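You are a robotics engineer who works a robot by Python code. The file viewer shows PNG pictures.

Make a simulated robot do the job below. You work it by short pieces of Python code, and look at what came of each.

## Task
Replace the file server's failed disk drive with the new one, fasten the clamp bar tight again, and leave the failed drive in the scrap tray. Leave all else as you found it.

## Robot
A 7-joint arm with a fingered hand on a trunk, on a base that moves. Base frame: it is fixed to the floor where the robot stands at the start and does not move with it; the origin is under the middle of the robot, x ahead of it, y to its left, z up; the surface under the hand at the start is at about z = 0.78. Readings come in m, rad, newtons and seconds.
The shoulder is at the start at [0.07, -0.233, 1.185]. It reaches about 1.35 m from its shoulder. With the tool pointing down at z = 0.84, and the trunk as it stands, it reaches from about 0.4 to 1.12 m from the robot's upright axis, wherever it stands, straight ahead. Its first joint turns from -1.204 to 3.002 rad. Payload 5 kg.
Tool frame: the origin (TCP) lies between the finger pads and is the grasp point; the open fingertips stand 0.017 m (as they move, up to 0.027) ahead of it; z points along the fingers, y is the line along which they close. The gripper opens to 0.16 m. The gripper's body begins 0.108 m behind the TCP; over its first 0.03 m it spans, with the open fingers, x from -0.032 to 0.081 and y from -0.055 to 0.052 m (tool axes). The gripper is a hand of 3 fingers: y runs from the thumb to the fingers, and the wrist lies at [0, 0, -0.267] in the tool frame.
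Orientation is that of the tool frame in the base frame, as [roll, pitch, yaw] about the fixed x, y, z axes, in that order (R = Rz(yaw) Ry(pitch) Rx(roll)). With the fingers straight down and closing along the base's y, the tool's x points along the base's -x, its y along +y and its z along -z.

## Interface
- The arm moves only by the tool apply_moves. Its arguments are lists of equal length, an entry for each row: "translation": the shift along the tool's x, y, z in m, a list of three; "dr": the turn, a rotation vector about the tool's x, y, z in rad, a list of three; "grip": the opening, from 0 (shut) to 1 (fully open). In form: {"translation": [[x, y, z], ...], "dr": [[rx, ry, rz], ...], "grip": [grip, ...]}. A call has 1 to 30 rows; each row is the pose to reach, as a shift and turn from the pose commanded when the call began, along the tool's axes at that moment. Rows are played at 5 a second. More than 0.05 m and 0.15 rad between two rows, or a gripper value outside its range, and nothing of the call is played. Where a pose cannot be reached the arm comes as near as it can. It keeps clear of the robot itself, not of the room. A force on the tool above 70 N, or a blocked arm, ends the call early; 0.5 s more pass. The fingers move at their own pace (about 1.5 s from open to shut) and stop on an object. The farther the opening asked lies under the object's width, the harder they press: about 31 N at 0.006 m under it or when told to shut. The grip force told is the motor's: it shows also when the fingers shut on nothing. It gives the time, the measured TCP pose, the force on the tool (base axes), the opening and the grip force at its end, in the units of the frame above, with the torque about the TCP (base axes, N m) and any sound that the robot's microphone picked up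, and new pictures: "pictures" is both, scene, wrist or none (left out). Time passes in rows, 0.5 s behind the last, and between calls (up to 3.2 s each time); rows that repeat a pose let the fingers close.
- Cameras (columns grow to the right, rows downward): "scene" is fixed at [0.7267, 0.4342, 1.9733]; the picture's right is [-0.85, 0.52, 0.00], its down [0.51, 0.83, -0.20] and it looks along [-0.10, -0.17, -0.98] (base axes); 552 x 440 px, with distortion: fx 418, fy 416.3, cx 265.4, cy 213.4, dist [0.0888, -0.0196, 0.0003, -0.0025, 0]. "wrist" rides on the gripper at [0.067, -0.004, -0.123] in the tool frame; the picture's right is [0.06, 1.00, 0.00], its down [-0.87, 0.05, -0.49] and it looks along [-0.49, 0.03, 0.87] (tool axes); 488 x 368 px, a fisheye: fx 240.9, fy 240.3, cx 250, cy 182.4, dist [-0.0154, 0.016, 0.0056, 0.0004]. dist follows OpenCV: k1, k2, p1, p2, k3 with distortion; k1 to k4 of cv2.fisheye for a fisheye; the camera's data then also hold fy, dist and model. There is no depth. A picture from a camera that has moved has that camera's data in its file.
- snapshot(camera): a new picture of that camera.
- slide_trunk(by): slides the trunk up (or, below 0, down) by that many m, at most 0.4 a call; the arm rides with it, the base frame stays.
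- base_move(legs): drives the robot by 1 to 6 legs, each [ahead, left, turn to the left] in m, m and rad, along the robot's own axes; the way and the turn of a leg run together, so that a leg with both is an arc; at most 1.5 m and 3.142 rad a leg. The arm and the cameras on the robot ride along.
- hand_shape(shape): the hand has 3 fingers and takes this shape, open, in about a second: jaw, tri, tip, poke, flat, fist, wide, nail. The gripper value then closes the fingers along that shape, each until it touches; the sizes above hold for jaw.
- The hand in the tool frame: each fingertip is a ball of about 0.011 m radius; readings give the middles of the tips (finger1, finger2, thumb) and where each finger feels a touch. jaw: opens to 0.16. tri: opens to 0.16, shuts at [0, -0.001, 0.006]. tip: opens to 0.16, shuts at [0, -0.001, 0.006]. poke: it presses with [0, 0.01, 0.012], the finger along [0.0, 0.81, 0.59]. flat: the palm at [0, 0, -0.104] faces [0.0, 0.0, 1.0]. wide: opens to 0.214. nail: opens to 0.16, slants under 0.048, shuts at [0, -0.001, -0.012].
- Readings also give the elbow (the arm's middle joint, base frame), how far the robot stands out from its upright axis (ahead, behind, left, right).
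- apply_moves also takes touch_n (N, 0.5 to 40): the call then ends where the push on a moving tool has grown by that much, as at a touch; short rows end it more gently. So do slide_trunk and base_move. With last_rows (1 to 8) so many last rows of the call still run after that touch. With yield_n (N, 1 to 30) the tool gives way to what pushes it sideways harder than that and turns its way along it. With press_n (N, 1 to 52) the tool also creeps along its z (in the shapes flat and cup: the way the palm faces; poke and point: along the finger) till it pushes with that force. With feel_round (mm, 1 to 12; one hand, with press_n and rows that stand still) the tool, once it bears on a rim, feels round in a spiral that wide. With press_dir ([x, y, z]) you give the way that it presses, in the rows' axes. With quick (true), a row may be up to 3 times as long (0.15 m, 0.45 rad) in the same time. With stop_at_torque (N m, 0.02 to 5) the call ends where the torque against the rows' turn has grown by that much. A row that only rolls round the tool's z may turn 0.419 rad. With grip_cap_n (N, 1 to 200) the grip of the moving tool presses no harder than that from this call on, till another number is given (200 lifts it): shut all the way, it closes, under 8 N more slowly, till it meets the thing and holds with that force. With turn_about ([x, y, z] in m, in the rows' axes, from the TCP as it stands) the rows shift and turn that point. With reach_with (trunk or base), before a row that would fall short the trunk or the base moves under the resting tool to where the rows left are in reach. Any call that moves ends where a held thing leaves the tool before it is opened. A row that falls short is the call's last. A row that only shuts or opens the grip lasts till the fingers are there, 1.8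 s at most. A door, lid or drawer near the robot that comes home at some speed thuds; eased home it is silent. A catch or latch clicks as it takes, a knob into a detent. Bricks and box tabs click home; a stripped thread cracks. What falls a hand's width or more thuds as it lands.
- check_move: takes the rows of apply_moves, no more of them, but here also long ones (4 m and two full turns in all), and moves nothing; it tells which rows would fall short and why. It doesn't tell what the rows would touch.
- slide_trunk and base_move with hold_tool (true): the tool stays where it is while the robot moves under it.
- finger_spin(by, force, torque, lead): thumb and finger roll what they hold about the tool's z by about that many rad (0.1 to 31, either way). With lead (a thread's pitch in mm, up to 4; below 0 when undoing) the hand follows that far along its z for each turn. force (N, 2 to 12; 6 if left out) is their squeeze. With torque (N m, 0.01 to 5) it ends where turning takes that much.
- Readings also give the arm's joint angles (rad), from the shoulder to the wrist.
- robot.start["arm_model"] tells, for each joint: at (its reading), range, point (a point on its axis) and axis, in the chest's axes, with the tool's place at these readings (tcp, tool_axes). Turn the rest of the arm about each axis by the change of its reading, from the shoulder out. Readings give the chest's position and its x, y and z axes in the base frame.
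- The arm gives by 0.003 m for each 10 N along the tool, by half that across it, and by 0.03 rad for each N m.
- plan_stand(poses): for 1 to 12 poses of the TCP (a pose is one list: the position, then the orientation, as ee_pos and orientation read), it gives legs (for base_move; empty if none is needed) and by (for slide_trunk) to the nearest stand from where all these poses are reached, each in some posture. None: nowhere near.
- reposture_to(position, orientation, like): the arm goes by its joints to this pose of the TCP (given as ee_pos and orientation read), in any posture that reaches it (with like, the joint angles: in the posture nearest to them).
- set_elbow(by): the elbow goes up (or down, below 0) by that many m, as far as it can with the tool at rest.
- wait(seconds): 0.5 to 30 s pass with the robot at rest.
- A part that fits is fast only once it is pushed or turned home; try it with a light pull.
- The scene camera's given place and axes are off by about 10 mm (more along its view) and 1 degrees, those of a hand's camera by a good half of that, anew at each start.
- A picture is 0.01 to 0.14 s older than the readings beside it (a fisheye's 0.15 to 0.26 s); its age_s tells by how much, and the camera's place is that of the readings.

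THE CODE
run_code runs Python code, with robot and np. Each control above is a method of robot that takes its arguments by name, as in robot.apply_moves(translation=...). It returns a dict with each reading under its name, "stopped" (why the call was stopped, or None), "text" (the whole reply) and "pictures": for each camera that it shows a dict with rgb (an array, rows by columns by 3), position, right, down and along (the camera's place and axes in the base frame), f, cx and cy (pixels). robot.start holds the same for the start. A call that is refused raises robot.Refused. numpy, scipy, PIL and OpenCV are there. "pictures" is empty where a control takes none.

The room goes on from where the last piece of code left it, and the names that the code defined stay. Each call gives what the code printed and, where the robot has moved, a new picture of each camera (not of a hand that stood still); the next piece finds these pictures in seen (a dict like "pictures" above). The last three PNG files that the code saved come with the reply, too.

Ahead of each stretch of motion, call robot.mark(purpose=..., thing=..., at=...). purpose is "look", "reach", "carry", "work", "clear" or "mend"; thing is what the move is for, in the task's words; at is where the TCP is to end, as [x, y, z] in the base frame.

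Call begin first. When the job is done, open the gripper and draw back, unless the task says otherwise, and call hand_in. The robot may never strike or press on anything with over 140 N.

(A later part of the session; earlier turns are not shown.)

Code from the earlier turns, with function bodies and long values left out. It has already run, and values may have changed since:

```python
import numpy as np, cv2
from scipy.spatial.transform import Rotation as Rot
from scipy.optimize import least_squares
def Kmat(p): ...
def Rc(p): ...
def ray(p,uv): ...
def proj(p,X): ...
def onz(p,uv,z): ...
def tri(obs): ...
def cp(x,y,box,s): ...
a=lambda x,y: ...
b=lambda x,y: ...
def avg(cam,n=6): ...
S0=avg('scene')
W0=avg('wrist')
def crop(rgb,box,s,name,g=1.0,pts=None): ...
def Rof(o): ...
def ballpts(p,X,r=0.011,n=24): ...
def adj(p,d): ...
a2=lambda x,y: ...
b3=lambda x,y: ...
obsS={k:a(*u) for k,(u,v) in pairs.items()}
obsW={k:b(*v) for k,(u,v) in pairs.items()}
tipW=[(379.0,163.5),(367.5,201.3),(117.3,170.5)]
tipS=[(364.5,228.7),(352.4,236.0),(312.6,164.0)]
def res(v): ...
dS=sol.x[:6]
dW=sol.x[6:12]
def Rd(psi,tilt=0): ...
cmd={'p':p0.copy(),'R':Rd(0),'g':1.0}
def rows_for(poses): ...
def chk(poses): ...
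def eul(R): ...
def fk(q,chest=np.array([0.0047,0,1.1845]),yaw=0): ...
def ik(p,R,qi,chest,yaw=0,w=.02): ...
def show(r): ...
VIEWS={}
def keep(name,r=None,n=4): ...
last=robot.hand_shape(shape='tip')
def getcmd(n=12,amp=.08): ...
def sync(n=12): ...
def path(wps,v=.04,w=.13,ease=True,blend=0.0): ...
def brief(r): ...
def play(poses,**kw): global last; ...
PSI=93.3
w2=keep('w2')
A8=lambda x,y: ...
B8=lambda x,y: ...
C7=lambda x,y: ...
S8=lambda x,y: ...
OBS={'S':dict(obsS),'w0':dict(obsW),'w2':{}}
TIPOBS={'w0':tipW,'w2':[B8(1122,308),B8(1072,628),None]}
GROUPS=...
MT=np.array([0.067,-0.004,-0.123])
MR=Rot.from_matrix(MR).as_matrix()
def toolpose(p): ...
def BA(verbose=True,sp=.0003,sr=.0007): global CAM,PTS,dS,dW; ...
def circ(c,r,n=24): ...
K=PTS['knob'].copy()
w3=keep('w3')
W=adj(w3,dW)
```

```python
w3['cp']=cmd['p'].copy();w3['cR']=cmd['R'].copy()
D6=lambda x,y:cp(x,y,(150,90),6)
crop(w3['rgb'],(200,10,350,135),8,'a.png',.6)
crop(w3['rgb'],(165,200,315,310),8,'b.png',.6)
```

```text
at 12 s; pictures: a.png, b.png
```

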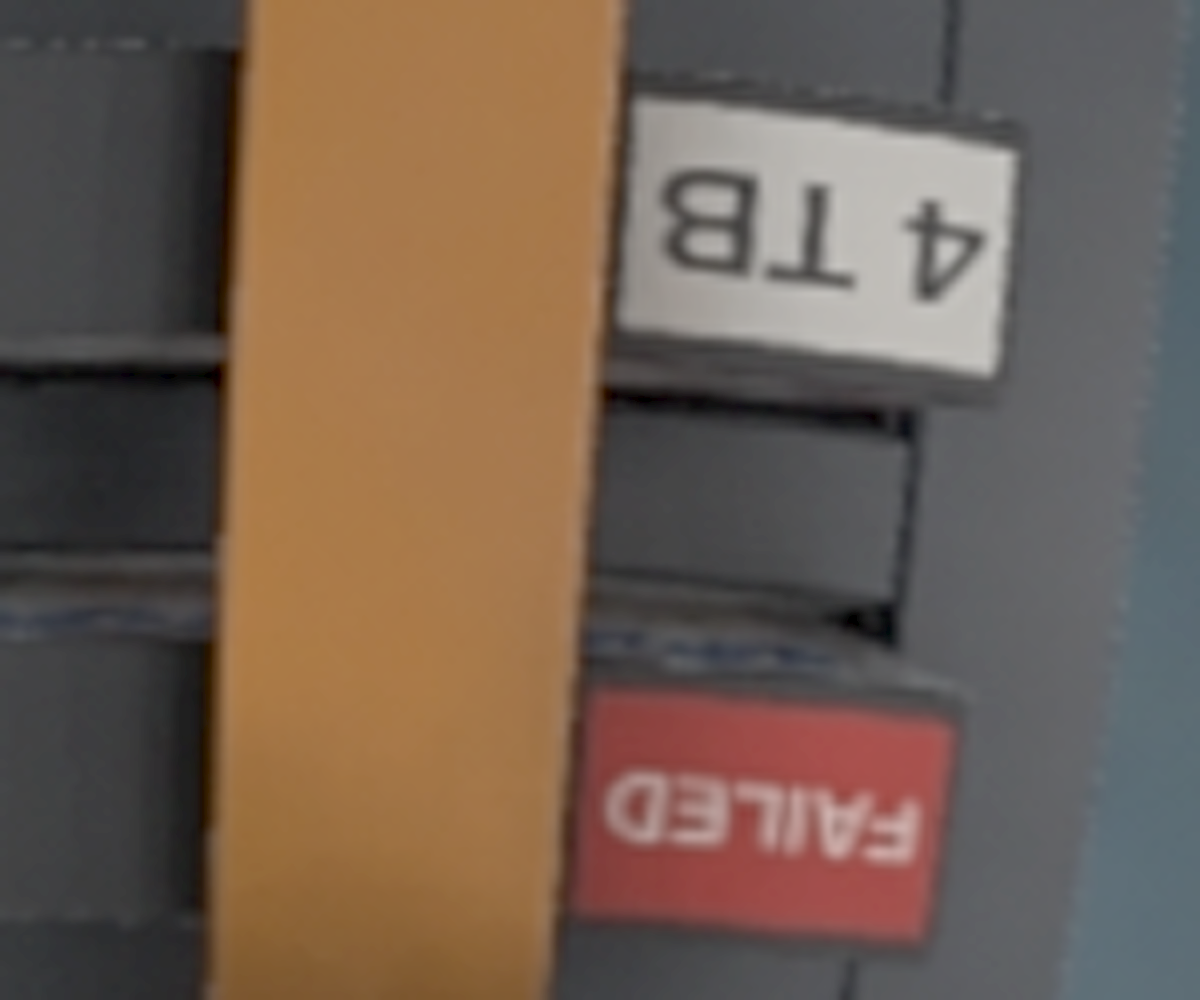

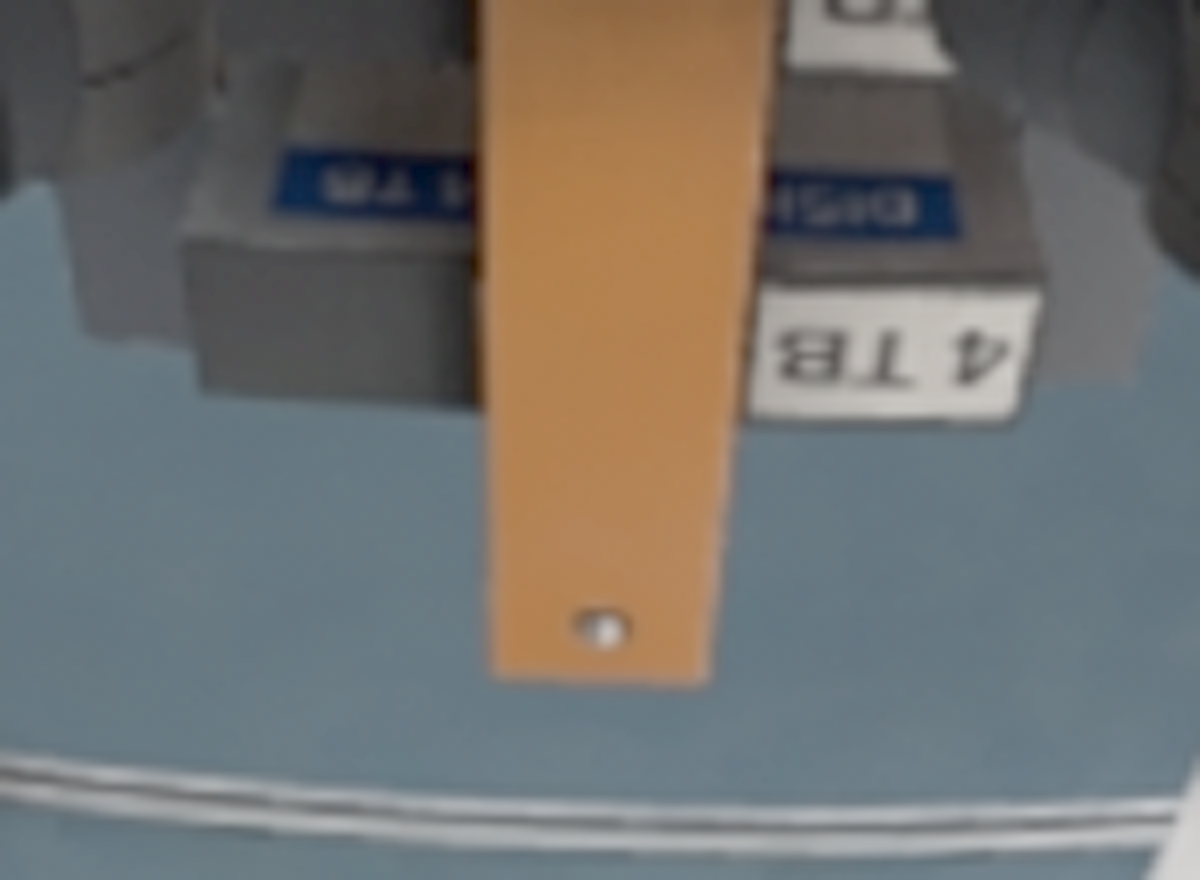

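```python
E8=lambda x,y:cp(x,y,(200,10),8);F8=lambda x,y:cp(x,y,(165,200),8)
OBS['w3']={'lab1 fR':E8(633,94),'lab1 nR':E8(1018,152),'lab1 nL':E8(997,377),'lab1 fL':E8(617,328),'red nR':E8(954,718),'red nL':E8(923,944),
'lab4 fR':F8(762,286),'lab4 nR':F8(1043,291),'lab4 nL':F8(1014,416),'lab4 fL':F8(750,415),'pinL':F8(603,629),'barLf':F8(493,680),'barLn':F8(708,687),'box nL':F8(1133,384),'box fL':F8(84,336),'knob':D6(574,517),'lab3 fL':D6(678,709),'lab3 fR':D6(692,580)}
TIPOBS['w3']=[D6(908,408),D6(878,652),D6(262,505)]
BA(sp=.0008,sr=.002)
for v in('w2','w3'):
    p=VIEWS[v];q=adj(p,np.zeros(6))
    print(v,'cmd',p['cp'],'ee',p['ee'],'cam',toolpose(p)[0],'rot vs cmd: ee',np.degrees(Rot.from_matrix(p['eR']@p['cR'].T).as_rotvec()),'cam',np.degrees(Rot.from_matrix(toolpose(p)[1]@p['cR'].T).as_rotvec()))
```

```text
cost 74.95817626828288 dS [-0.0011 -0.0009  0.0105  0.0154 -0.0077 -0.0127] dW [ 0.0021  0.0002 -0.0087  0.0088  0.      0.006 ] sd [0.0009 0.0009 0.0014 0.0025 0.0026 0.0039]
{'w0': [-0.1, 0.1, -0.1, 0.7, -0.3, 0.2], 'w2': [0.6, -1.6, 0.3, -0.4, 0.4, -0.5], 'w3': [-0.4, 1.4, -0.4, 0.3, -0.1, 0.8]}
pinR [0.5481 0.0305 0.9705] [1.  1.1 1.3] {'S': [-0.1, 0.0], 'w0': [0.3, 0.3], 'w2': [0.2, -0.1]}
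pinL [0.5337 0.2826 0.9705] [0.6 0.6 1.2] {'S': [0.1, 0.1], 'w0': [-0.1, -0.0], 'w2': [-0.1, -0.1], 'w3': [0.0, 0.1]}
barLn [0.5185 0.2945 0.9694] [0.6 0.7 1.2] {'S': [0.3, 0.2], 'w0': [-0.1, 2.2], 'w2': [0.1, 0.2], 'w3': [0.5, -0.2]}
barLf [0.5471 0.2959 0.9698] [0.6 0.7 1.2] {'S': [-0.0, -0.5], 'w0': [0.2, -0.2], 'w2': [-0.2, 0.1], 'w3': [-0.1, -0.2]}
barRn [0.5354 0.0169 0.9696] [1.1 1.3 1.3] {'S': [0.0, -0.0], 'w0': [-0.0, 0.0]}
barRf [0.563  0.0183 0.9698] [1.2 1.3 1.3] {'S': [-0.2, 0.1], 'w0': [0.0, -0.2]}
lab4 nL [0.4867 0.2508 0.9596] [0.6 0.7 1.2] {'S': [0.4, 0.2], 'w0': [-0.3, -0.1], 'w2': [-0.3, -0.2], 'w3': [0.0, 0.3]}
lab4 nR [0.488  0.2299 0.9597] [0.6 0.7 1.2] {'S': [-0.8, -0.3], 'w0': [0.4, 0.2], 'w2': [0.4, -0.3], 'w3': [-0.0, 0.2]}
lab3 nL [0.4895 0.1997 0.9599] [0.6 0.7 1.2] {'S': [0.4, 0.3], 'w0': [-0.1, -0.1], 'w2': [-0.2, -0.2]}
lab3 nR [0.4907 0.1789 0.9598] [0.6 0.7 1.2] {'S': [-0.7, -0.2], 'w0': [0.3, 0.0], 'w2': [0.2, 0.0]}
red nL [0.4939 0.1285 0.9597] [0.7 0.8 1.2] {'S': [0.1, 0.4], 'w0': [-0.1, -0.0], 'w2': [-0.1, -0.2], 'w3': [0.1, 0.1]}
red nR [0.4949 0.1075 0.9596] [0.7 0.8 1.2] {'S': [-0.8, -0.1], 'w0': [0.2, 0.1], 'w2': [-0.2, 0.1], 'w3': [0.4, 0.0]}
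lab1 nL [0.4966 0.0771 0.9596] [0.8 0.9 1.2] {'S': [0.4, 0.3], 'w0': [-0.3, 0.1], 'w2': [0.1, -0.2], 'w3': [-0.1, 0.1]}
lab1 nR [0.4977 0.0567 0.9596] [0.9 1.  1.2] {'S': [-0.4, 0.1], 'w0': [0.1, 0.2], 'w2': [0.2, 0.4], 'w3': [0.0, -0.2]}
box nL [0.4498 0.2944 0.906 ] [0.7 0.8 1.4] {'S': [1.4, -0.5], 'w0': [-0.1, -0.2], 'w2': [-0.4, 0.3], 'w3': [-0.3, -0.3]}
box fL [0.6162 0.303  0.906 ] [0.8 0.8 1.4] {'S': [-0.4, -0.4], 'w0': [0.4, 0.7], 'w2': [0.3, 0.1], 'w3': [0.2, -0.2]}
box nR [0.466  0.0091 0.906 ] [1.1 1.3 1.4] {'S': [0.7, 0.1], 'w0': [-0.4, -0.2], 'w2': [-0.4, -0.0]}
new nL [ 0.4775 -0.1139  0.9411] [1.6 2.1 1.6] {'S': [-0.2, 0.4], 'w0': [-0.3, -0.1]}
newlab fL [ 0.511  -0.1139  0.9412] [1.6 2.1 1.6] {'S': [-0.2, -0.2], 'w0': [0.3, -0.1]}
new fL [ 0.575  -0.1064  0.941 ] [1.6 2.  1.6] {'S': [0.1, 0.1], 'w0': [-0.2, 0.1]}
standscrew [ 0.446  -0.124   0.7904] [1.7 3.  3.2] {'S': [-0.1, 0.2], 'w0': [-0.1, -0.1]}
t_frontL [0.318  0.6176 0.7819] [2.2 2.6 2.8] {'S': [0.2, -0.4], 'w0': [0.1, 0.4], 'w2': [0.1, -0.2]}
t_backR [ 0.9992 -0.3869  0.782 ] [3.7 4.3 2.8] {'S': [-0.0, -0.4], 'w0': [1.2, -0.1]}
die1 [0.398  0.8463 0.7925] [2.8 4.  3. ] {'S': [-0.0, 0.1], 'w0': [-0.1, 0.0], 'w2': [0.1, 0.0]}
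die2 [0.4539 0.8539 0.7925] [2.8 4.  3. ] {'S': [-0.1, 0.1], 'w0': [-0.1, -0.3], 'w2': [-0.2, 0.2]}
die3 [0.3855 0.8999 0.7923] [3.1 4.3 3. ] {'S': [-0.1, -0.1], 'w2': [0.0, 0.4]}
die4 [0.4491 0.9024 0.7924] [2.9 4.3 3. ] {'S': [0.0, 0.0], 'w0': [-0.0, 0.1], 'w2': [0.2, -0.1]}
trayfR [0.9296 0.5063 0.8237] [2.8 2.2 3.4] {'S': [0.0, 0.0], 'w0': [-0.1, 0.0]}
knob [0.541  0.1559 0.9926] [0.6 0.8 1.6] {'S': [-0.0, -0.0], 'w2': [0.0, 0.0], 'w3': [-0.0, -0.0]}
lab4 fL [0.5191 0.2526 0.9597] [0.5 0.6 1.2] {'w0': [-0.2, -0.3], 'w2': [-0.1, 0.0], 'w3': [-0.2, 0.1]}
lab4 fR [0.5206 0.2315 0.9599] [0.5 0.6 1.2] {'w0': [0.1, -0.2], 'w2': [0.1, -0.2], 'w3': [-0.2, 0.1]}
lab3 fL [0.5222 0.201  0.9599] [0.5 0.6 1.2] {'w0': [0.1, -0.1], 'w2': [-0.1, -0.3], 'w3': [0.0, 0.1]}
lab3 fR [0.5234 0.1805 0.9597] [0.6 0.6 1.2] {'w0': [-0.1, -0.3], 'w2': [0.1, -0.0], 'w3': [-0.2, 0.1]}
lab1 fL [0.529  0.0788 0.9598] [0.8 0.9 1.2] {'w0': [0.2, 0.1], 'w2': [0.1, -0.0], 'w3': [-0.0, -0.0]}
lab1 fR [0.5303 0.0584 0.9596] [0.9 0.9 1.2] {'w0': [-0.4, -0.1], 'w2': [-0.0, 0.1], 'w3': [-0.1, 0.0]}
w0 [0.4834 0.3111 1.0886] [array([-1.1, -0.9]), array([-1.9, -0.7]), array([-0.7,  0.7])]
w2 [0.5432 0.1586 1.0497] [array([0.2, 3.1]), array([-0.3,  3.1]), None]
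w3 [0.5397 0.1586 0.9915] [array([ 2.4, -1.3]), array([ 0.5, -1.6]), array([-1.8, -0.3])]
w2 cmd [0.543 0.157 1.05 ] ee [0.5439 0.1574 1.0496] cam [0.5432 0.1586 1.0497] rot vs cmd: ee [-0.1354  0.3708 -0.2181] cam [-0.0272  0.1708 -0.0461]
w3 cmd [0.541 0.157 0.992] ee [0.5405 0.157  0.9923] cam [0.5397 0.1586 0.9915] rot vs cmd: ee [-0.0178  0.3199 -0.2177] cam [-0.035   0.1759 -0.0443]
at 12 s; pictures: none, as the robot has not moved
```

```python
def toolcam(d=None):
    p=dict(W0);p['position']=MT.copy();p['right'],p['down'],p['along']=MR.T
    return adj(p,dW if d is None else d)
def truetool(cam):
    tc=toolcam();R=Rot.from_matrix(Rc(cam)).as_matrix()@Rc(tc).T;return cam['position']-R@tc['position'],R
def BA(verbose=True,sp=.001,sr=.0015):
    global dS,dW,PTS,CAM
    names=[v for v in OBS if v!='S'];cnt={}
    for v in OBS:
        for k in OBS[v]:cnt[k]=cnt.get(k,0)+1
    ks=[k for k in cnt if cnt[k]>1]
    cams0={'S':adj(S0,dS),**{v:adj(VIEWS[v],dW) for v in names}}
    X0=np.array([tri([(cams0[v],OBS[v][k]) for v in OBS if k in OBS[v]])[0] for k in ks])
    idx={v:[i for i,k in enumerate(ks) if k in OBS[v]] for v in OBS};uv={v:np.array([OBS[v][ks[i]] for i in idx[v]]) for v in OBS}
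    n=12+6*len(names);TP={v:toolpose(VIEWS[v]) for v in names}
    def tools(x):return {v:(TP[v][0]+x[12+6*i:15+6*i],Rot.from_rotvec(x[15+6*i:18+6*i]).as_matrix()@TP[v][1]) for i,v in enumerate(names)}
    def cams(x):
        tc=toolcam(x[6:12]);C={'S':adj(S0,x[:6])}
        for v,(p,R) in tools(x).items():
            q=dict(tc);q['position']=p+R@tc['position'];q['right'],q['down'],q['along']=(R@Rc(tc)).T;C[v]=q
        return C
    def res(x):
        C=cams(x);T=tools(x);X=x[n:].reshape(-1,3);D=dict(zip(ks,X));tc=toolcam(x[6:12])
        r=[x[:3]/[.008,.008,.015],x[3:6]/.012,x[6:9]/.005,x[9:12]/.007,(x[12:n].reshape(-1,6)/([sp]*3+[sr]*3)).ravel()]
        for v in OBS:r.append(((proj(C[v],X[idx[v]])-uv[v])/.35).ravel())
        for v in names:
            r.append((T[v][0]-VIEWS[v]['ee'])/.001)
            if 'cp' in VIEWS[v]:r.append((T[v][0]-VIEWS[v]['cp'])/.001)
        for v,t in TIPOBS.items():
            for j in range(3):
                if t[j] is not None:r.append((proj(tc,VIEWS[v]['tips'][j])-t[j])/1.5)
        p,R=T['w0'];r.append(((proj(C['S'],p+W0['tips']@R.T)-tipS)/1.2).ravel())
        for g in GROUPS:
            g=[k for k in ks if k[:3] in('lab','red')] if g=='LAB' else [k for k in g if k in D]
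            if len(g)>1:z=np.array([D[k][2] for k in g]);r.append((z-z.mean())/.0004)
        r.append([(D['t_frontL'][2]-.78)/.008])
        return np.concatenate(r)
    s=least_squares(res,np.r_[dS,dW,np.zeros(n-12),X0.ravel()],loss='soft_l1',f_scale=2,x_scale=.001,max_nfev=40)
    dS=s.x[:6];dW=s.x[6:12];CAM=cams(s.x);X=s.x[n:].reshape(-1,3);PTS=dict(zip(ks,X))
    cov=np.linalg.inv(s.jac.T@s.jac);sd=np.sqrt(np.diag(cov))
    print('cost',s.cost,'dS',dS,'dW',dW,'sd',sd[6:12]);print(dict(zip(names,(s.x[12:n].reshape(-1,6)*1000).round(1).tolist())))
    for i,k in enumerate(ks):
        if verbose is True or (verbose and k in verbose):print(k,X[i],(sd[n+3*i:n+3*i+3]*1000).round(1),{v:(proj(CAM[v],X[i])-OBS[v][k]).round(1).tolist() for v in OBS if k in OBS[v]})
    for v,t in TIPOBS.items():
        print(v,tools(s.x)[v][0],[None if t[j] is None else (proj(toolcam(),VIEWS[v]['tips'][j])-t[j]).round(1) for j in range(3)])
BA(['knob','pinL','pinR','red nL','red nR','barLf','t_frontL'])
p,R=truetool(CAM['w3']);print('knob in tool',R.T@(PTS['knob']-p))
```

```text
cost 80.5363600184448 dS [-0.0012  0.0006  0.0039  0.0158 -0.0088 -0.0121] dW [ 0.0019  0.0007 -0.0094  0.0098 -0.0011  0.0058] sd [0.0007 0.0005 0.0011 0.0023 0.0025 0.0036]
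{'w0': [0.3, 1.0, 0.3, 0.1, 0.4, -0.6], 'w2': [0.0, -2.1, -0.8, 0.6, -0.1, 0.8], 'w3': [1.0, 0.2, 0.9, -0.6, 0.3, -0.5]}
pinR [0.5491 0.0292 0.9699] [1.  1.  1.3] {'S': [-0.1, 0.0], 'w0': [0.3, 0.3], 'w2': [0.2, -0.1]}
pinL [0.5347 0.2831 0.9699] [0.6 0.7 1.2] {'S': [0.1, 0.1], 'w0': [-0.1, -0.0], 'w2': [-0.1, -0.1], 'w3': [0.0, 0.1]}
barLf [0.5482 0.2965 0.9692] [0.6 0.8 1.2] {'S': [-0.0, -0.5], 'w0': [0.2, -0.2], 'w2': [-0.2, 0.1], 'w3': [-0.1, -0.2]}
red nL [0.4946 0.1279 0.959 ] [0.7 0.7 1.2] {'S': [0.1, 0.4], 'w0': [-0.1, -0.0], 'w2': [-0.1, -0.2], 'w3': [0.1, 0.1]}
red nR [0.4956 0.1068 0.9589] [0.7 0.7 1.2] {'S': [-0.8, -0.1], 'w0': [0.1, 0.1], 'w2': [-0.2, 0.1], 'w3': [0.3, 0.0]}
t_frontL [0.3179 0.6203 0.7797] [2.2 2.8 2.9] {'S': [0.2, -0.4], 'w0': [0.1, 0.5], 'w2': [0.1, -0.1]}
knob [0.542  0.1556 0.9923] [0.6 0.8 1.6] {'S': [-0.0, -0.0], 'w2': [0.0, 0.1], 'w3': [-0.0, -0.0]}
w0 [0.4837 0.312  1.0889] [array([-1.2, -1.2]), array([-1.9, -1.1]), array([-0. ,  0.3])]
w2 [0.5432 0.1565 1.0489] [array([1.4, 0.4]), array([1. , 0.3]), None]
w3 [0.5407 0.1587 0.9924] [array([2.3, 0.3]), array([ 0.4, -0.1]), array([-1.8,  1.3])]
knob in tool [ 0.0033 -0.0011  0.0001]
at 12 s; pictures: none, as the robot has not moved
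```

```python
pk=np.array([.5418,.1543,.992])
play([(pk,Rd(PSI),.27),(pk,Rd(PSI),.2),(pk,Rd(PSI),.1),(pk,Rd(PSI),.1),(pk,Rd(PSI),.1)],grip_cap_n=8)
w4=keep('w4');w4['cp']=cmd['p'].copy()
crop(w4['rgb'],(150,90,350,260),6,'a.png',.6)
```

```text
t 14.6 stop None pos [0.5418, 0.1554, 0.9907] ori [3.136, 0.0, -1.517] F [5.1, 0.9, 0.7] M [-0.02, -0.01, 0.01] gap 0.0273 gf 7.7
  tips [[0.0148, 0.0209, 0.0051], [-0.0152, 0.0208, 0.0051], [-0.0003, -0.0249, 0.0039]] q [2.234, 0.609, -1.951, 2.332, -1.216, 0.4, 0.061] elbow [0.457, -0.2502, 1.4688]
   {'mean force': [3.33, 0.14, -0.12], 'touch': [[0.0107, 0.0127, 0.0051], [-0.0116, 0.0123, 0.0052], [-0.0006, -0.0159, 0.0043]], "joints allow a turn about the tool's z of": [2.967, -2.967]}
w4 cam in tool [ 0.0676 -0.004  -0.1229]
at 15 s; pictures: scene, wrist, a.png
```

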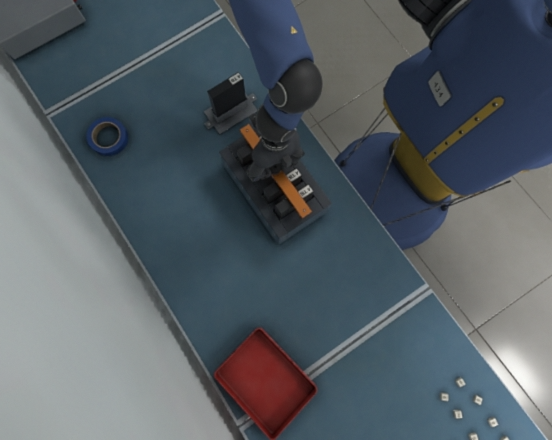

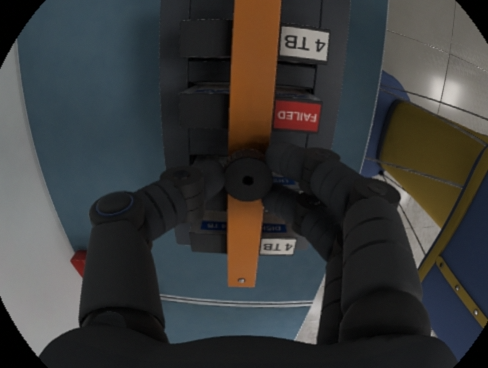

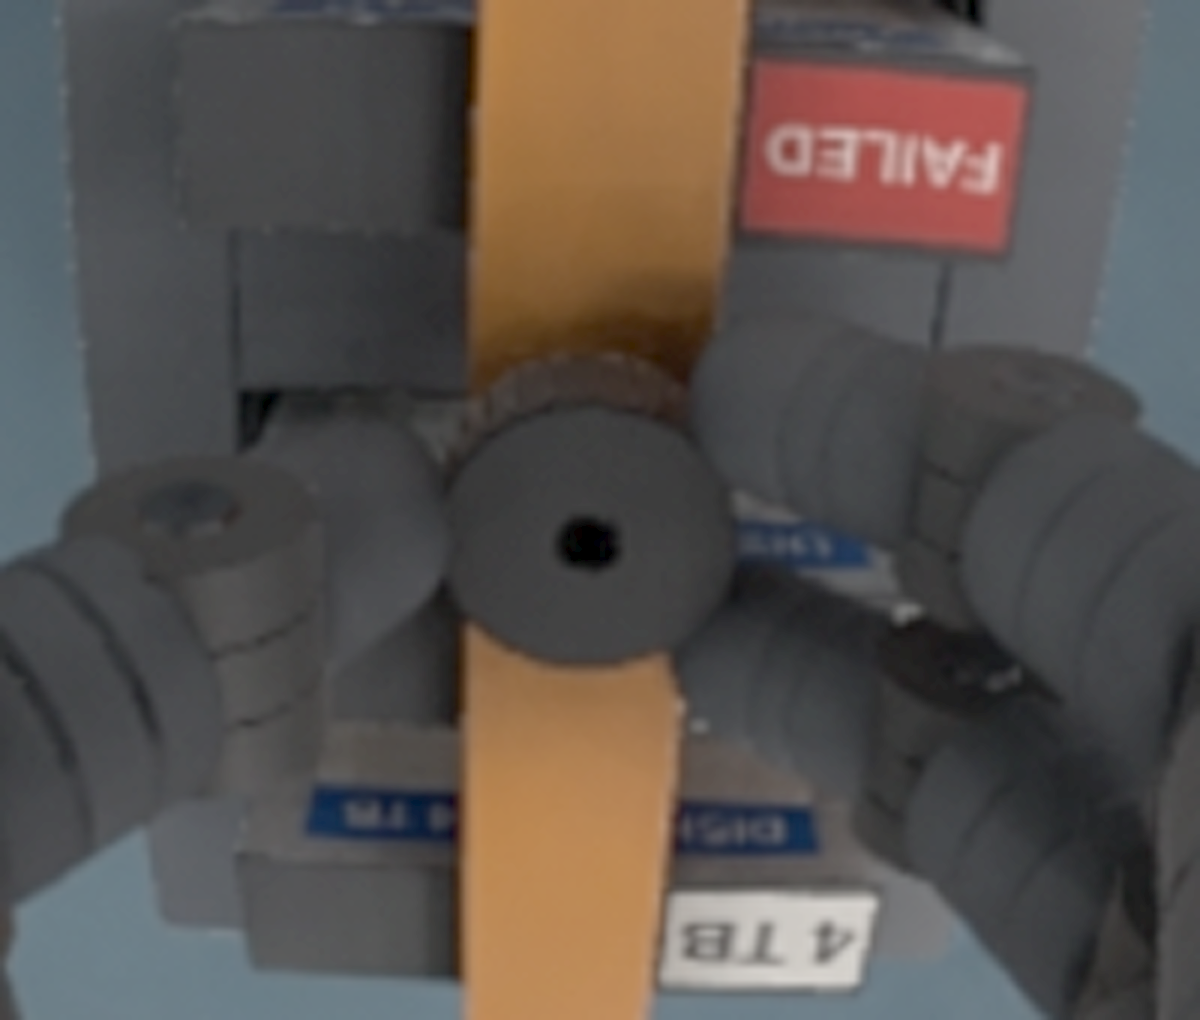

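```python
robot.mark(purpose='work',thing='thumb nut of the clamp bar',at=pk.tolist())
pk=np.array([.5422,.1545,.992])
play([(pk,Rd(PSI),0),(pk,Rd(PSI),0),(pk,Rd(PSI+1),0),(pk,Rd(PSI+2),0)],grip_cap_n=200)
ang=2;m=[last['moment'][2]]
while ang<8:
    ang+=2
    play([(pk,Rd(PSI+ang),0)]);m.append(last['moment'][2])
    if abs(m[-1])<abs(m[-2])+.03:break
print(ang,m)
```

```text
t 15.7 stop None pos [0.5423, 0.1556, 0.9906] ori [3.138, 0.003, -1.484] F [5.7, -1.4, 0.1] M [-0.02, -0.01, -0.01] gap 0.025 gf 30.7
  tips [[0.0148, 0.0193, 0.0046], [-0.0152, 0.019, 0.0052], [0.0002, -0.0238, 0.0042]] q [2.232, 0.609, -1.95, 2.33, -1.216, 0.401, 0.028] elbow [0.456, -0.2531, 1.4679]
   {'touch': [[0.011, 0.0135, 0.0056], [-0.0112, 0.0118, 0.0049], [0.0006, -0.0143, 0.0038]], "joints allow a turn about the tool's z of": [2.967, -2.967]}
t 16.1 stop None pos [0.5423, 0.1556, 0.9906] ori [3.136, 0.002, -1.449] F [6.1, -1.9, 0.1] M [-0.01, 0.02, -0.02] gap 0.0249 gf 31.3
  tips [[0.0148, 0.0193, 0.0046], [-0.0152, 0.019, 0.0052], [0.0002, -0.0238, 0.0042]] q [2.232, 0.611, -1.95, 2.33, -1.216, 0.401, -0.005] elbow [0.4561, -0.2516, 1.4684]
   {'touch': [[0.0111, 0.0131, 0.0057], [-0.0102, 0.012, 0.0043], [0.0012, -0.015, 0.0037]], "joints allow a turn about the tool's z of": [2.967, -2.967]}
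4 [-0.01, -0.02]
at 16 s; pictures: scene, wrist
```

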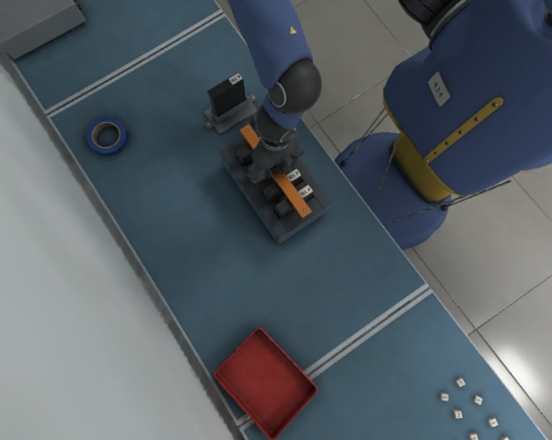

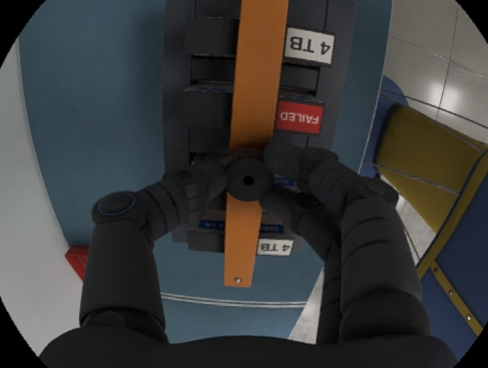

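```python
last=robot.finger_spin(by=-12.6,force=8,lead=-1.25)
print(last['text']);sync()
w5=keep('w5');w5['cp']=cmd['p'].copy()
crop(w5['rgb'],(150,90,350,260),6,'a.png',.6)
```

```text
t: 81.3
ee_pos: [0.5416, 0.1569, 0.9942]
orientation: [-3.132, -0.009, 1.19]
force: [0.7, 0.4, -0.6]
mean force: [0.16, -0.36, 0.27]
moment: [0.0, -0.02, 0.03]
finger_gap: 0.0329
gripper_force: 0.1
shape: tip
fingertips: [[0.0147, 0.0264, 0.0066], [-0.0156, 0.0272, 0.0051], [0.0, -0.0279, 0.004]]
joint angles: [2.019, 0.658, -1.674, 2.323, -1.443, 0.377, -2.66]
elbow: [0.4933, -0.2728, 1.3834]
trunk travel left (down, up): [-0.575, 0.365]
robot x, y, heading: [0.0014, 0.2764, -0.003]
stands out: [0.622, 0.28, 0.28, 0.634]
chest position: [0.0042, 0.2728, 1.1848]
chest axes: [[1.0, -0.0022, -0.0039], [0.0023, 1.0, 0.0036], [0.0039, -0.0036, 1.0]]
fingers rolled: -12.06
strokes: 8
cmd [0.542  0.1559 0.9936] dp [-0.2331  1.362   1.6246] dR deg [  0.8254  -0.6    151.0555] fit 0.00042 meas-cmd [-0.3669  1.038   0.5754]
w5 cam in tool [ 0.0663 -0.0044 -0.1237]
at 81 s; pictures: scene, wrist, a.png
```

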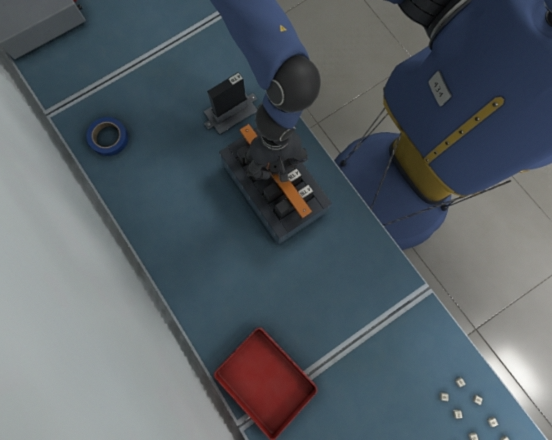

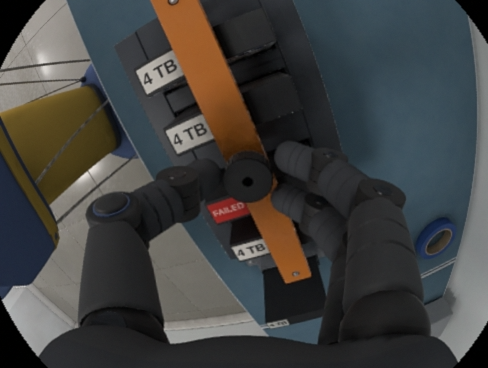

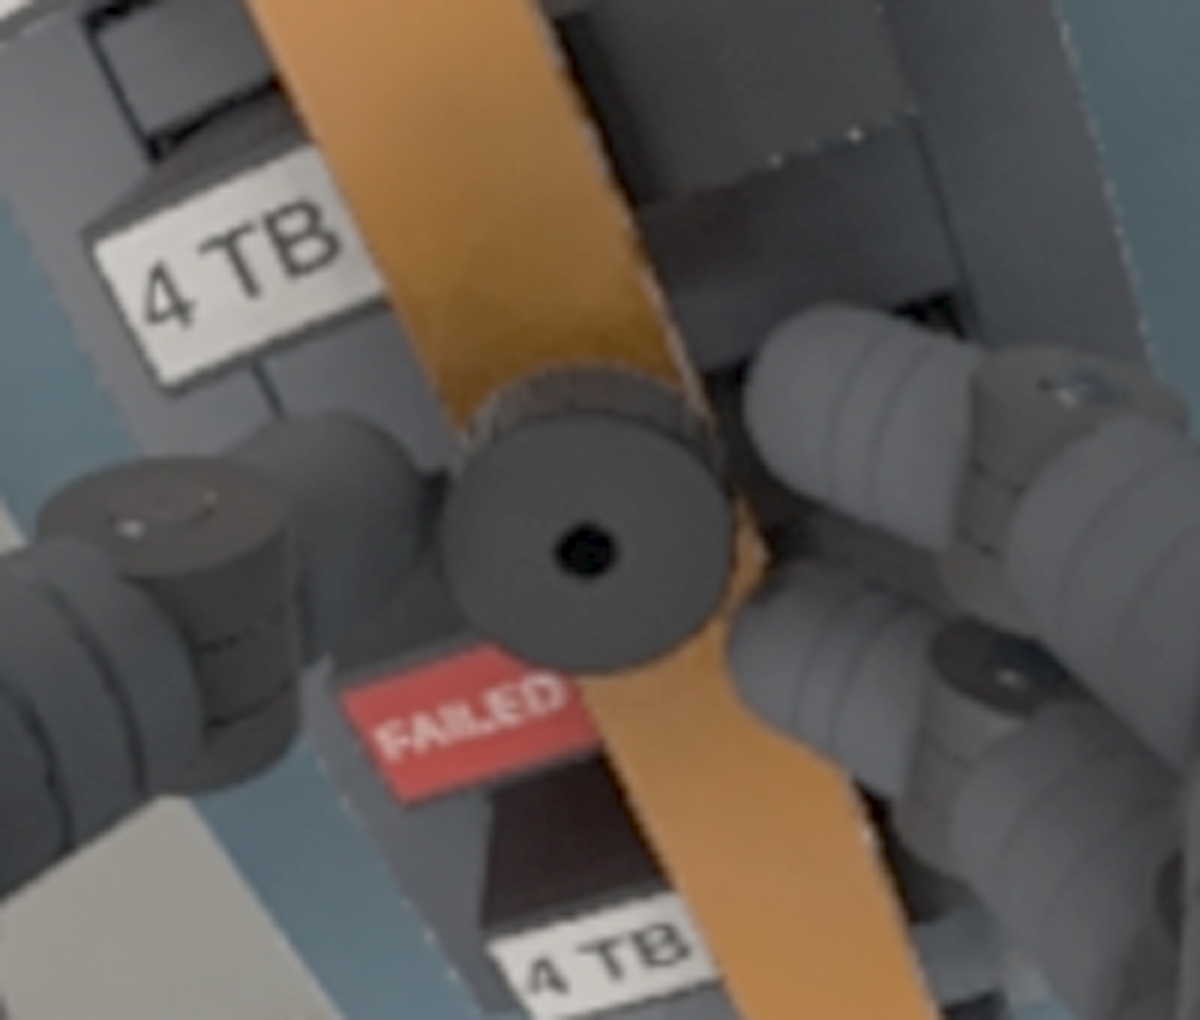

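```python
def refine_corner(rgb,uv,win=3):
    g=cv2.cvtColor(rgb,cv2.COLOR_RGB2GRAY);c=np.array(uv,np.float32).reshape(-1,1,2)
    return cv2.cornerSubPix(g,c,(win,win),(-1,-1),(3,50,.001)).reshape(-1,2)
W=adj(w5,dW);ks=list(PTS)
crop(w5['rgb'],(105,0,255,160),7,'a.png',.6,proj(W,[PTS[k] for k in ks]))
crop(w5['rgb'],(195,185,345,335),7,'b.png',.6,proj(W,[PTS[k] for k in ks]))
print({k:proj(W,PTS[k]).round(1).tolist() for k in ks})
```

```text
{'pinR': [296.7, 272.2], 'pinL': [174.6, -2.4], 'barLn': [148.9, -6.3], 'barLf': [187.9, -27.0], 'barRn': [287.3, 282.0], 'barRf': [312.8, 275.0], 'lab4 nL': [136.6, 68.5], 'lab4 nR': [148.2, 92.9], 'lab3 nL': [165.7, 128.6], 'lab3 nR': [178.2, 152.1], 'red nL': [207.4, 203.7], 'red nR': [218.0, 222.1], 'lab1 nL': [232.2, 245.5], 'lab1 nR': [240.7, 259.2], 'box nL': [115.2, 44.0], 'box fL': [278.7, -32.7], 'box nR': [232.0, 258.1], 'new nL': [266.9, 321.9], 'newlab fL': [288.0, 318.1], 'new fL': [328.7, 306.1], 'standscrew': [250.5, 261.9], 't_frontL': [42.8, -64.7], 't_backR': [455.6, 257.8], 'die1': [49.5, -176.1], 'die2': [74.0, -197.2], 'die3': [39.8, -187.7], 'die4': [67.2, -209.7], 'trayfR': [425.8, -145.9], 'knob': [249.4, 178.8], 'lab4 fL': [174.3, 46.8], 'lab4 fR': [186.7, 72.8], 'lab3 fL': [204.4, 111.1], 'lab3 fR': [216.3, 136.2], 'lab1 fL': [264.5, 236.6], 'lab1 fR': [271.7, 250.9]}
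at 81 s; pictures: a.png, b.png
```

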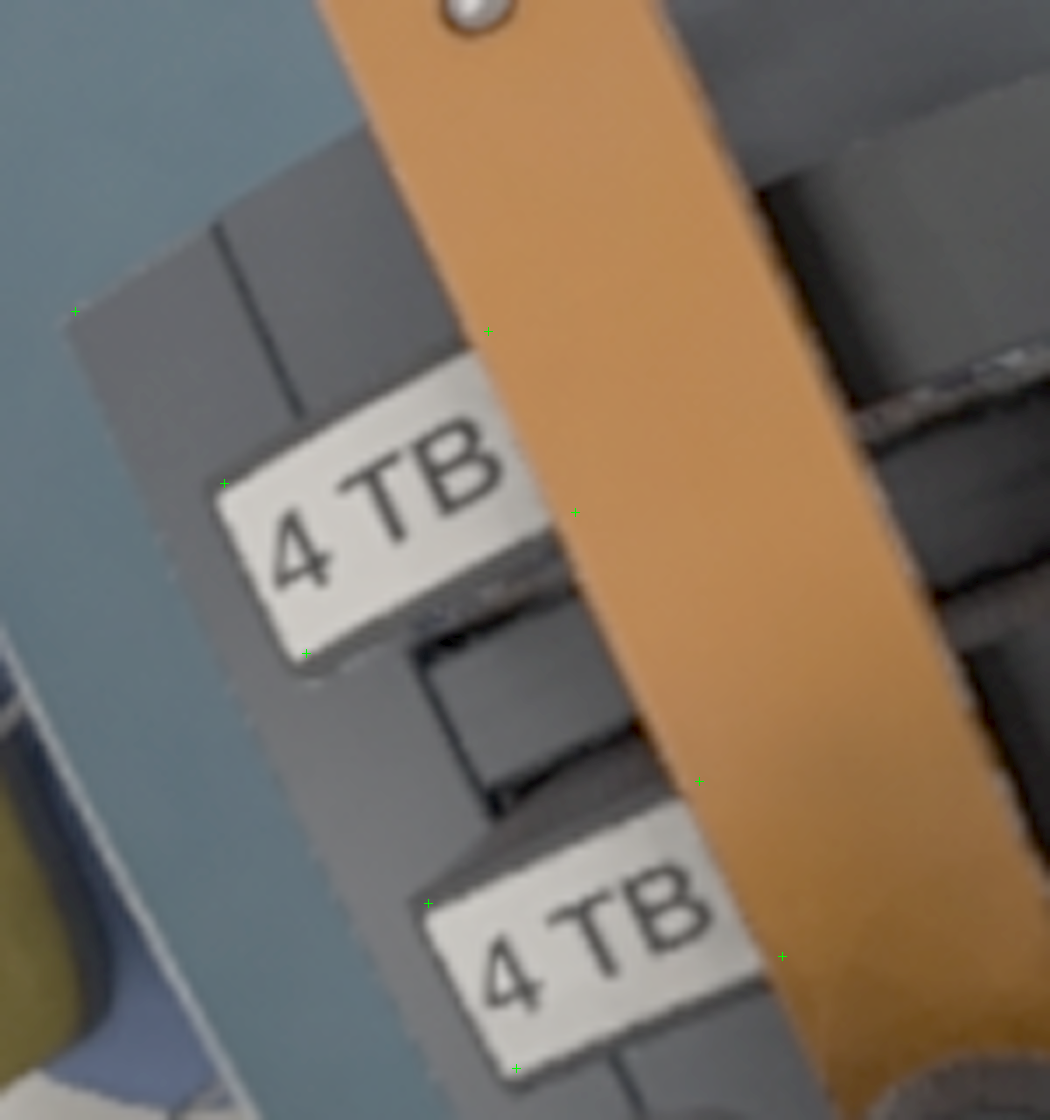

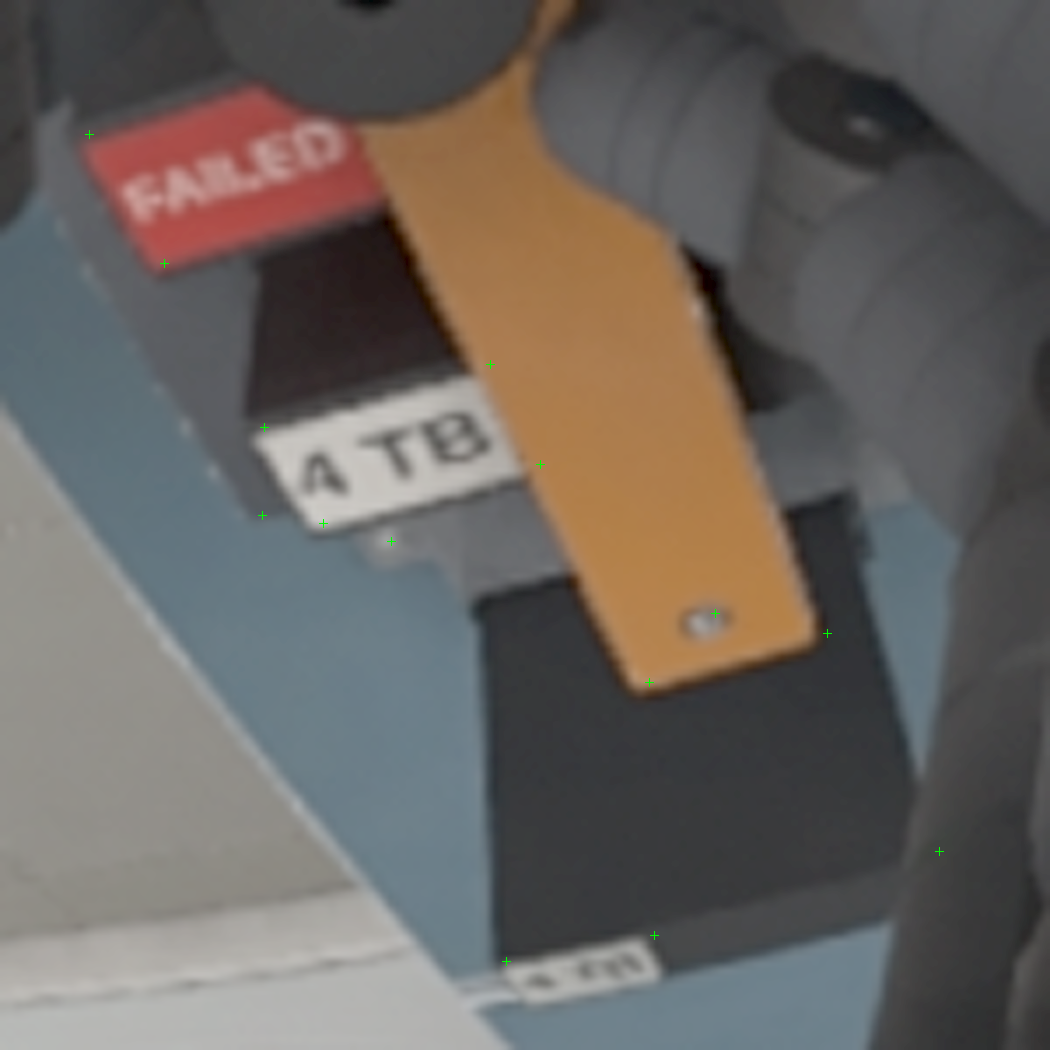

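```python
G7=lambda x,y:cp(x,y,(105,0),7);H7=lambda x,y:cp(x,y,(195,185),7)
OBS['w5']={'lab4 nL':G7(215,494),'lab4 nR':G7(298,664),'lab3 nL':G7(421,912),'lab3 nR':G7(508,1080),'box nL':G7(62,320),'pinL':G7(477,-3),
'red nL':H7(81,146),'red nR':H7(156,274),'lab1 nL':H7(252,436),'lab1 nR':H7(314,534),'pinR':H7(706,622),'barRn':H7(637,697),'barRf':H7(822,643),'new nL':H7(502,969),'newlab fL':H7(645,938),'standscrew':H7(388,542)}
OBS['w0'].pop('barLn')
TIPOBS['w5']=[D6(838,400),D6(815,650),D6(320,515)]
BA(['knob','pinL','pinR','red nL','red nR','barLf','barRf','barRn','t_frontL','new nL','newlab fL','new fL','standscrew'])
p,R=truetool(CAM['w5']);print(p)
d=ray(CAM['w5'],D6(585,550));o=CAM['w5']['position'];K=PTS['knob'];t=(K[:2]-o[:2])@d[:2]/(d[:2]@d[:2]);print('knob now',o+t*d)
```

```text
cost 77.34213182933769 dS [-0.0014 -0.0004  0.0041  0.0155 -0.0087 -0.0111] dW [ 0.0021  0.0006 -0.0099  0.0093 -0.0013  0.0067] sd [0.0005 0.0004 0.0008 0.0015 0.0022 0.0032]
{'w0': [0.4, 0.7, 0.3, -0.2, 0.1, -0.7], 'w2': [-0.0, -2.2, -0.8, 0.5, 0.1, 0.4], 'w3': [0.9, 0.1, 0.9, -0.6, 0.4, -0.9], 'w5': [1.0, 0.3, -0.8, 0.2, -0.2, 0.8]}
pinR [0.5488 0.0289 0.9703] [0.7 0.8 1. ] {'S': [-0.1, 0.0], 'w0': [0.3, 0.2], 'w2': [0.3, -0.0], 'w5': [0.1, 0.1]}
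pinL [0.5346 0.2828 0.9704] [0.5 0.6 1. ] {'S': [0.2, 0.2], 'w0': [-0.1, -0.0], 'w2': [0.0, -0.1], 'w3': [0.1, 0.0], 'w5': [0.1, -0.0]}
barLf [0.5482 0.2961 0.9701] [0.6 0.7 1. ] {'S': [0.0, -0.5], 'w0': [0.0, -0.1], 'w2': [-0.1, 0.3], 'w3': [-0.1, -0.1]}
barRn [0.5355 0.0154 0.9703] [0.8 1.1 1.1] {'S': [0.2, -0.2], 'w0': [-0.3, -0.0], 'w5': [0.1, -0.3]}
barRf [0.564  0.0169 0.9702] [0.8 1.1 1.1] {'S': [-0.3, 0.2], 'w0': [0.0, 0.1], 'w5': [-0.2, 0.1]}
red nL [0.4944 0.1276 0.9595] [0.5 0.5 1. ] {'S': [0.1, 0.4], 'w0': [-0.1, -0.0], 'w2': [-0.1, -0.2], 'w3': [0.1, 0.0], 'w5': [-0.0, -0.1]}
red nR [0.4954 0.1065 0.9594] [0.5 0.5 1. ] {'S': [-0.8, -0.1], 'w0': [0.1, 0.1], 'w2': [-0.2, 0.0], 'w3': [0.3, 0.0], 'w5': [-0.0, -0.1]}
new nL [ 0.4776 -0.1168  0.941 ] [1.3 1.8 1.3] {'S': [-0.2, 0.3], 'w0': [-0.4, -0.0], 'w5': [-0.1, -0.2]}
newlab fL [ 0.5109 -0.1159  0.941 ] [1.2 1.7 1.3] {'S': [0.0, -0.1], 'w0': [0.5, -0.2], 'w5': [0.2, 0.2]}
new fL [ 0.5756 -0.1089  0.9409] [1.3 1.7 1.3] {'S': [0.1, 0.1], 'w0': [-0.2, 0.1]}
standscrew [ 0.4459 -0.1274  0.7876] [1.4 2.4 2.6] {'S': [-0.2, 0.2], 'w0': [0.1, -0.1], 'w5': [-0.0, 0.2]}
t_frontL [0.3184 0.6198 0.7807] [2.1 2.7 2.6] {'S': [0.2, -0.4], 'w0': [0.1, 0.5], 'w2': [0.1, -0.1]}
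knob [0.5418 0.1552 0.9928] [0.4 0.7 1.5] {'S': [-0.0, -0.0], 'w2': [0.0, 0.1], 'w3': [-0.0, -0.0]}
w0 [0.4838 0.3118 1.089 ] [array([-1.7, -1.3]), array([-2.3, -1.3]), array([0.2, 0.4])]
w2 [0.5432 0.1564 1.0489] [array([1. , 0.4]), array([0.7, 0.2]), None]
w3 [0.5406 0.1586 0.9924] [array([2. , 0.3]), array([ 0.1, -0.3]), array([-1.7,  1.3])]
w5 [0.5415 0.1566 0.9942] [array([0.5, 0.8]), array([0. , 0.9]), array([0.4, 0.1])]
[0.5415 0.1566 0.9942]
knob now [0.5413 0.1554 0.993 ]
at 81 s; pictures: none, as the robot has not moved
```

```python
last=robot.finger_spin(by=-25,force=8,lead=-1.25)
print(last['text']);sync()
w6=keep('w6');w6['cp']=cmd['p'].copy()
crop(w6['rgb'],(150,90,350,260),6,'a.png',.6)
```

```text
t: 136.7
ee_pos: [0.5409, 0.1551, 1.0009]
orientation: [-3.128, -0.003, 1.202]
force: [0.6, -0.2, -0.1]
moment: [0.0, -0.03, -0.02]
finger_gap: 0.0211
gripper_force: 8.0
shape: tip
fingertips: [[0.0143, 0.0176, 0.0057], [-0.0153, 0.018, 0.0071], [-0.0002, -0.0245, 0.0045]]
touch: [[0.0099, 0.0107, 0.0056], [-0.0077, 0.0132, 0.0071], [-0.0013, -0.0155, 0.005]]
joint angles: [2.091, 0.651, -1.754, 2.321, -1.382, 0.4, -2.676]
elbow: [0.4801, -0.2685, 1.4161]
trunk travel left (down, up): [-0.576, 0.364]
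robot x, y, heading: [0.0014, 0.2764, -0.003]
stands out: [0.617, 0.28, 0.28, 0.634]
chest position: [0.006, 0.2727, 1.1865]
chest axes: [[1.0, -0.0022, -0.0039], [0.0022, 1.0, 0.0036], [0.0039, -0.0036, 1.0]]
fingers rolled: -12.566
strokes: 5
stopped: it has come off its thread and is still held
cmd [0.5419 0.1547 1.0002] dp [-0.0201 -1.1248  6.5571] dR deg [-0.3922 -0.1431  0.651 ] fit 0.0004 meas-cmd [-1.0468  0.3628  0.7184]
w6 cam in tool [ 0.0668 -0.0042 -0.1229]
at 137 s; pictures: scene, wrist, a.png
```

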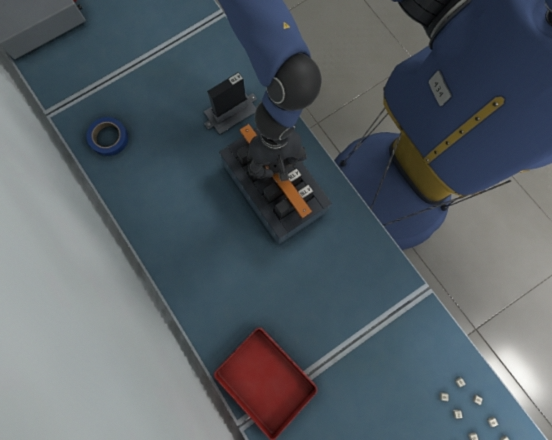

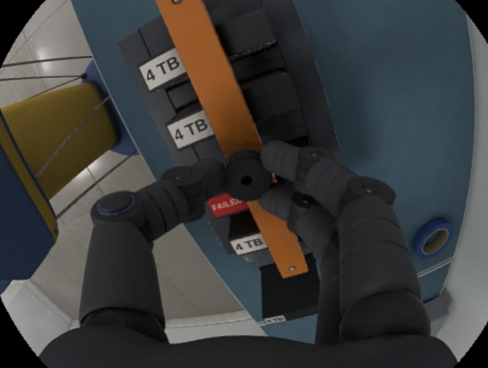

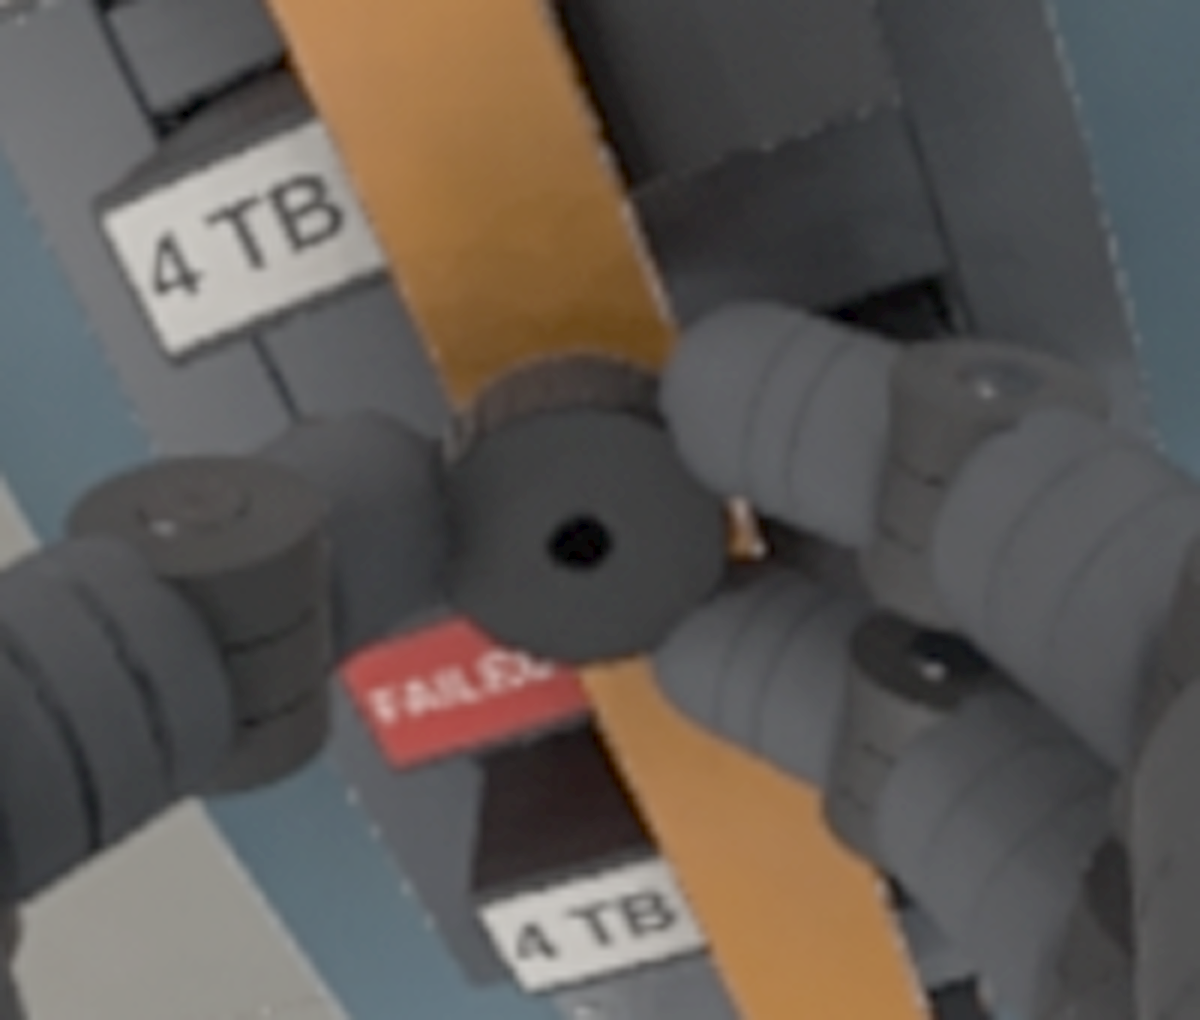

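```python
def psi_of(R): return np.degrees(np.arctan2(-R[1,0],-R[0,0]))%360
print(psi_of(cmd['R']))
KOFF=cmd['p'].copy()
NUT=np.array([.50,.42])
robot.mark(purpose='carry',thing='thumb nut of the clamp bar',at=[.50,.42,.803])
cmd['g']=0.0
R1=cmd['R'].copy();ps=psi_of(R1)
pp=[(KOFF+[0,0,dz],R1,0) for dz in(.004,.010,.018,.028)]+[(KOFF+[-.002,.010,.038],Rd(ps-3),0),(KOFF+[-.005,.028,.043],Rd(ps-9),0),(KOFF+[-.006,.036,.044],Rd(ps-12),0)]
play(pp,grip_cap_n=10)
w7=keep('w7');w7['cp']=cmd['p'].copy()
crop(w7['rgb'],(150,90,350,260),6,'a.png',.6)
```

```text
249.00821453501123
t 138.7 stop None pos [0.5357, 0.1908, 1.0434] ori [-3.137, 0.0, 0.991] F [0.2, -0.2, -0.6] M [0.01, 0.04, -0.05] gap 0.0213 gf 9.7
  tips [[0.015, 0.0165, 0.0057], [-0.0153, 0.0181, 0.0062], [-0.0002, -0.0245, 0.0045]] q [2.288, 0.555, -1.88, 2.297, -1.229, 0.506, -2.402] elbow [0.4527, -0.2224, 1.5025]
   {'touch': [[0.01, 0.0109, 0.0055], [-0.0096, 0.0132, 0.0062], [-0.0008, -0.0158, 0.0051]], "joints allow a turn about the tool's z of": [5.411, -0.524]}
w7 cam in tool [ 0.0653 -0.0052 -0.1238]
at 139 s; pictures: scene, wrist, a.png
```

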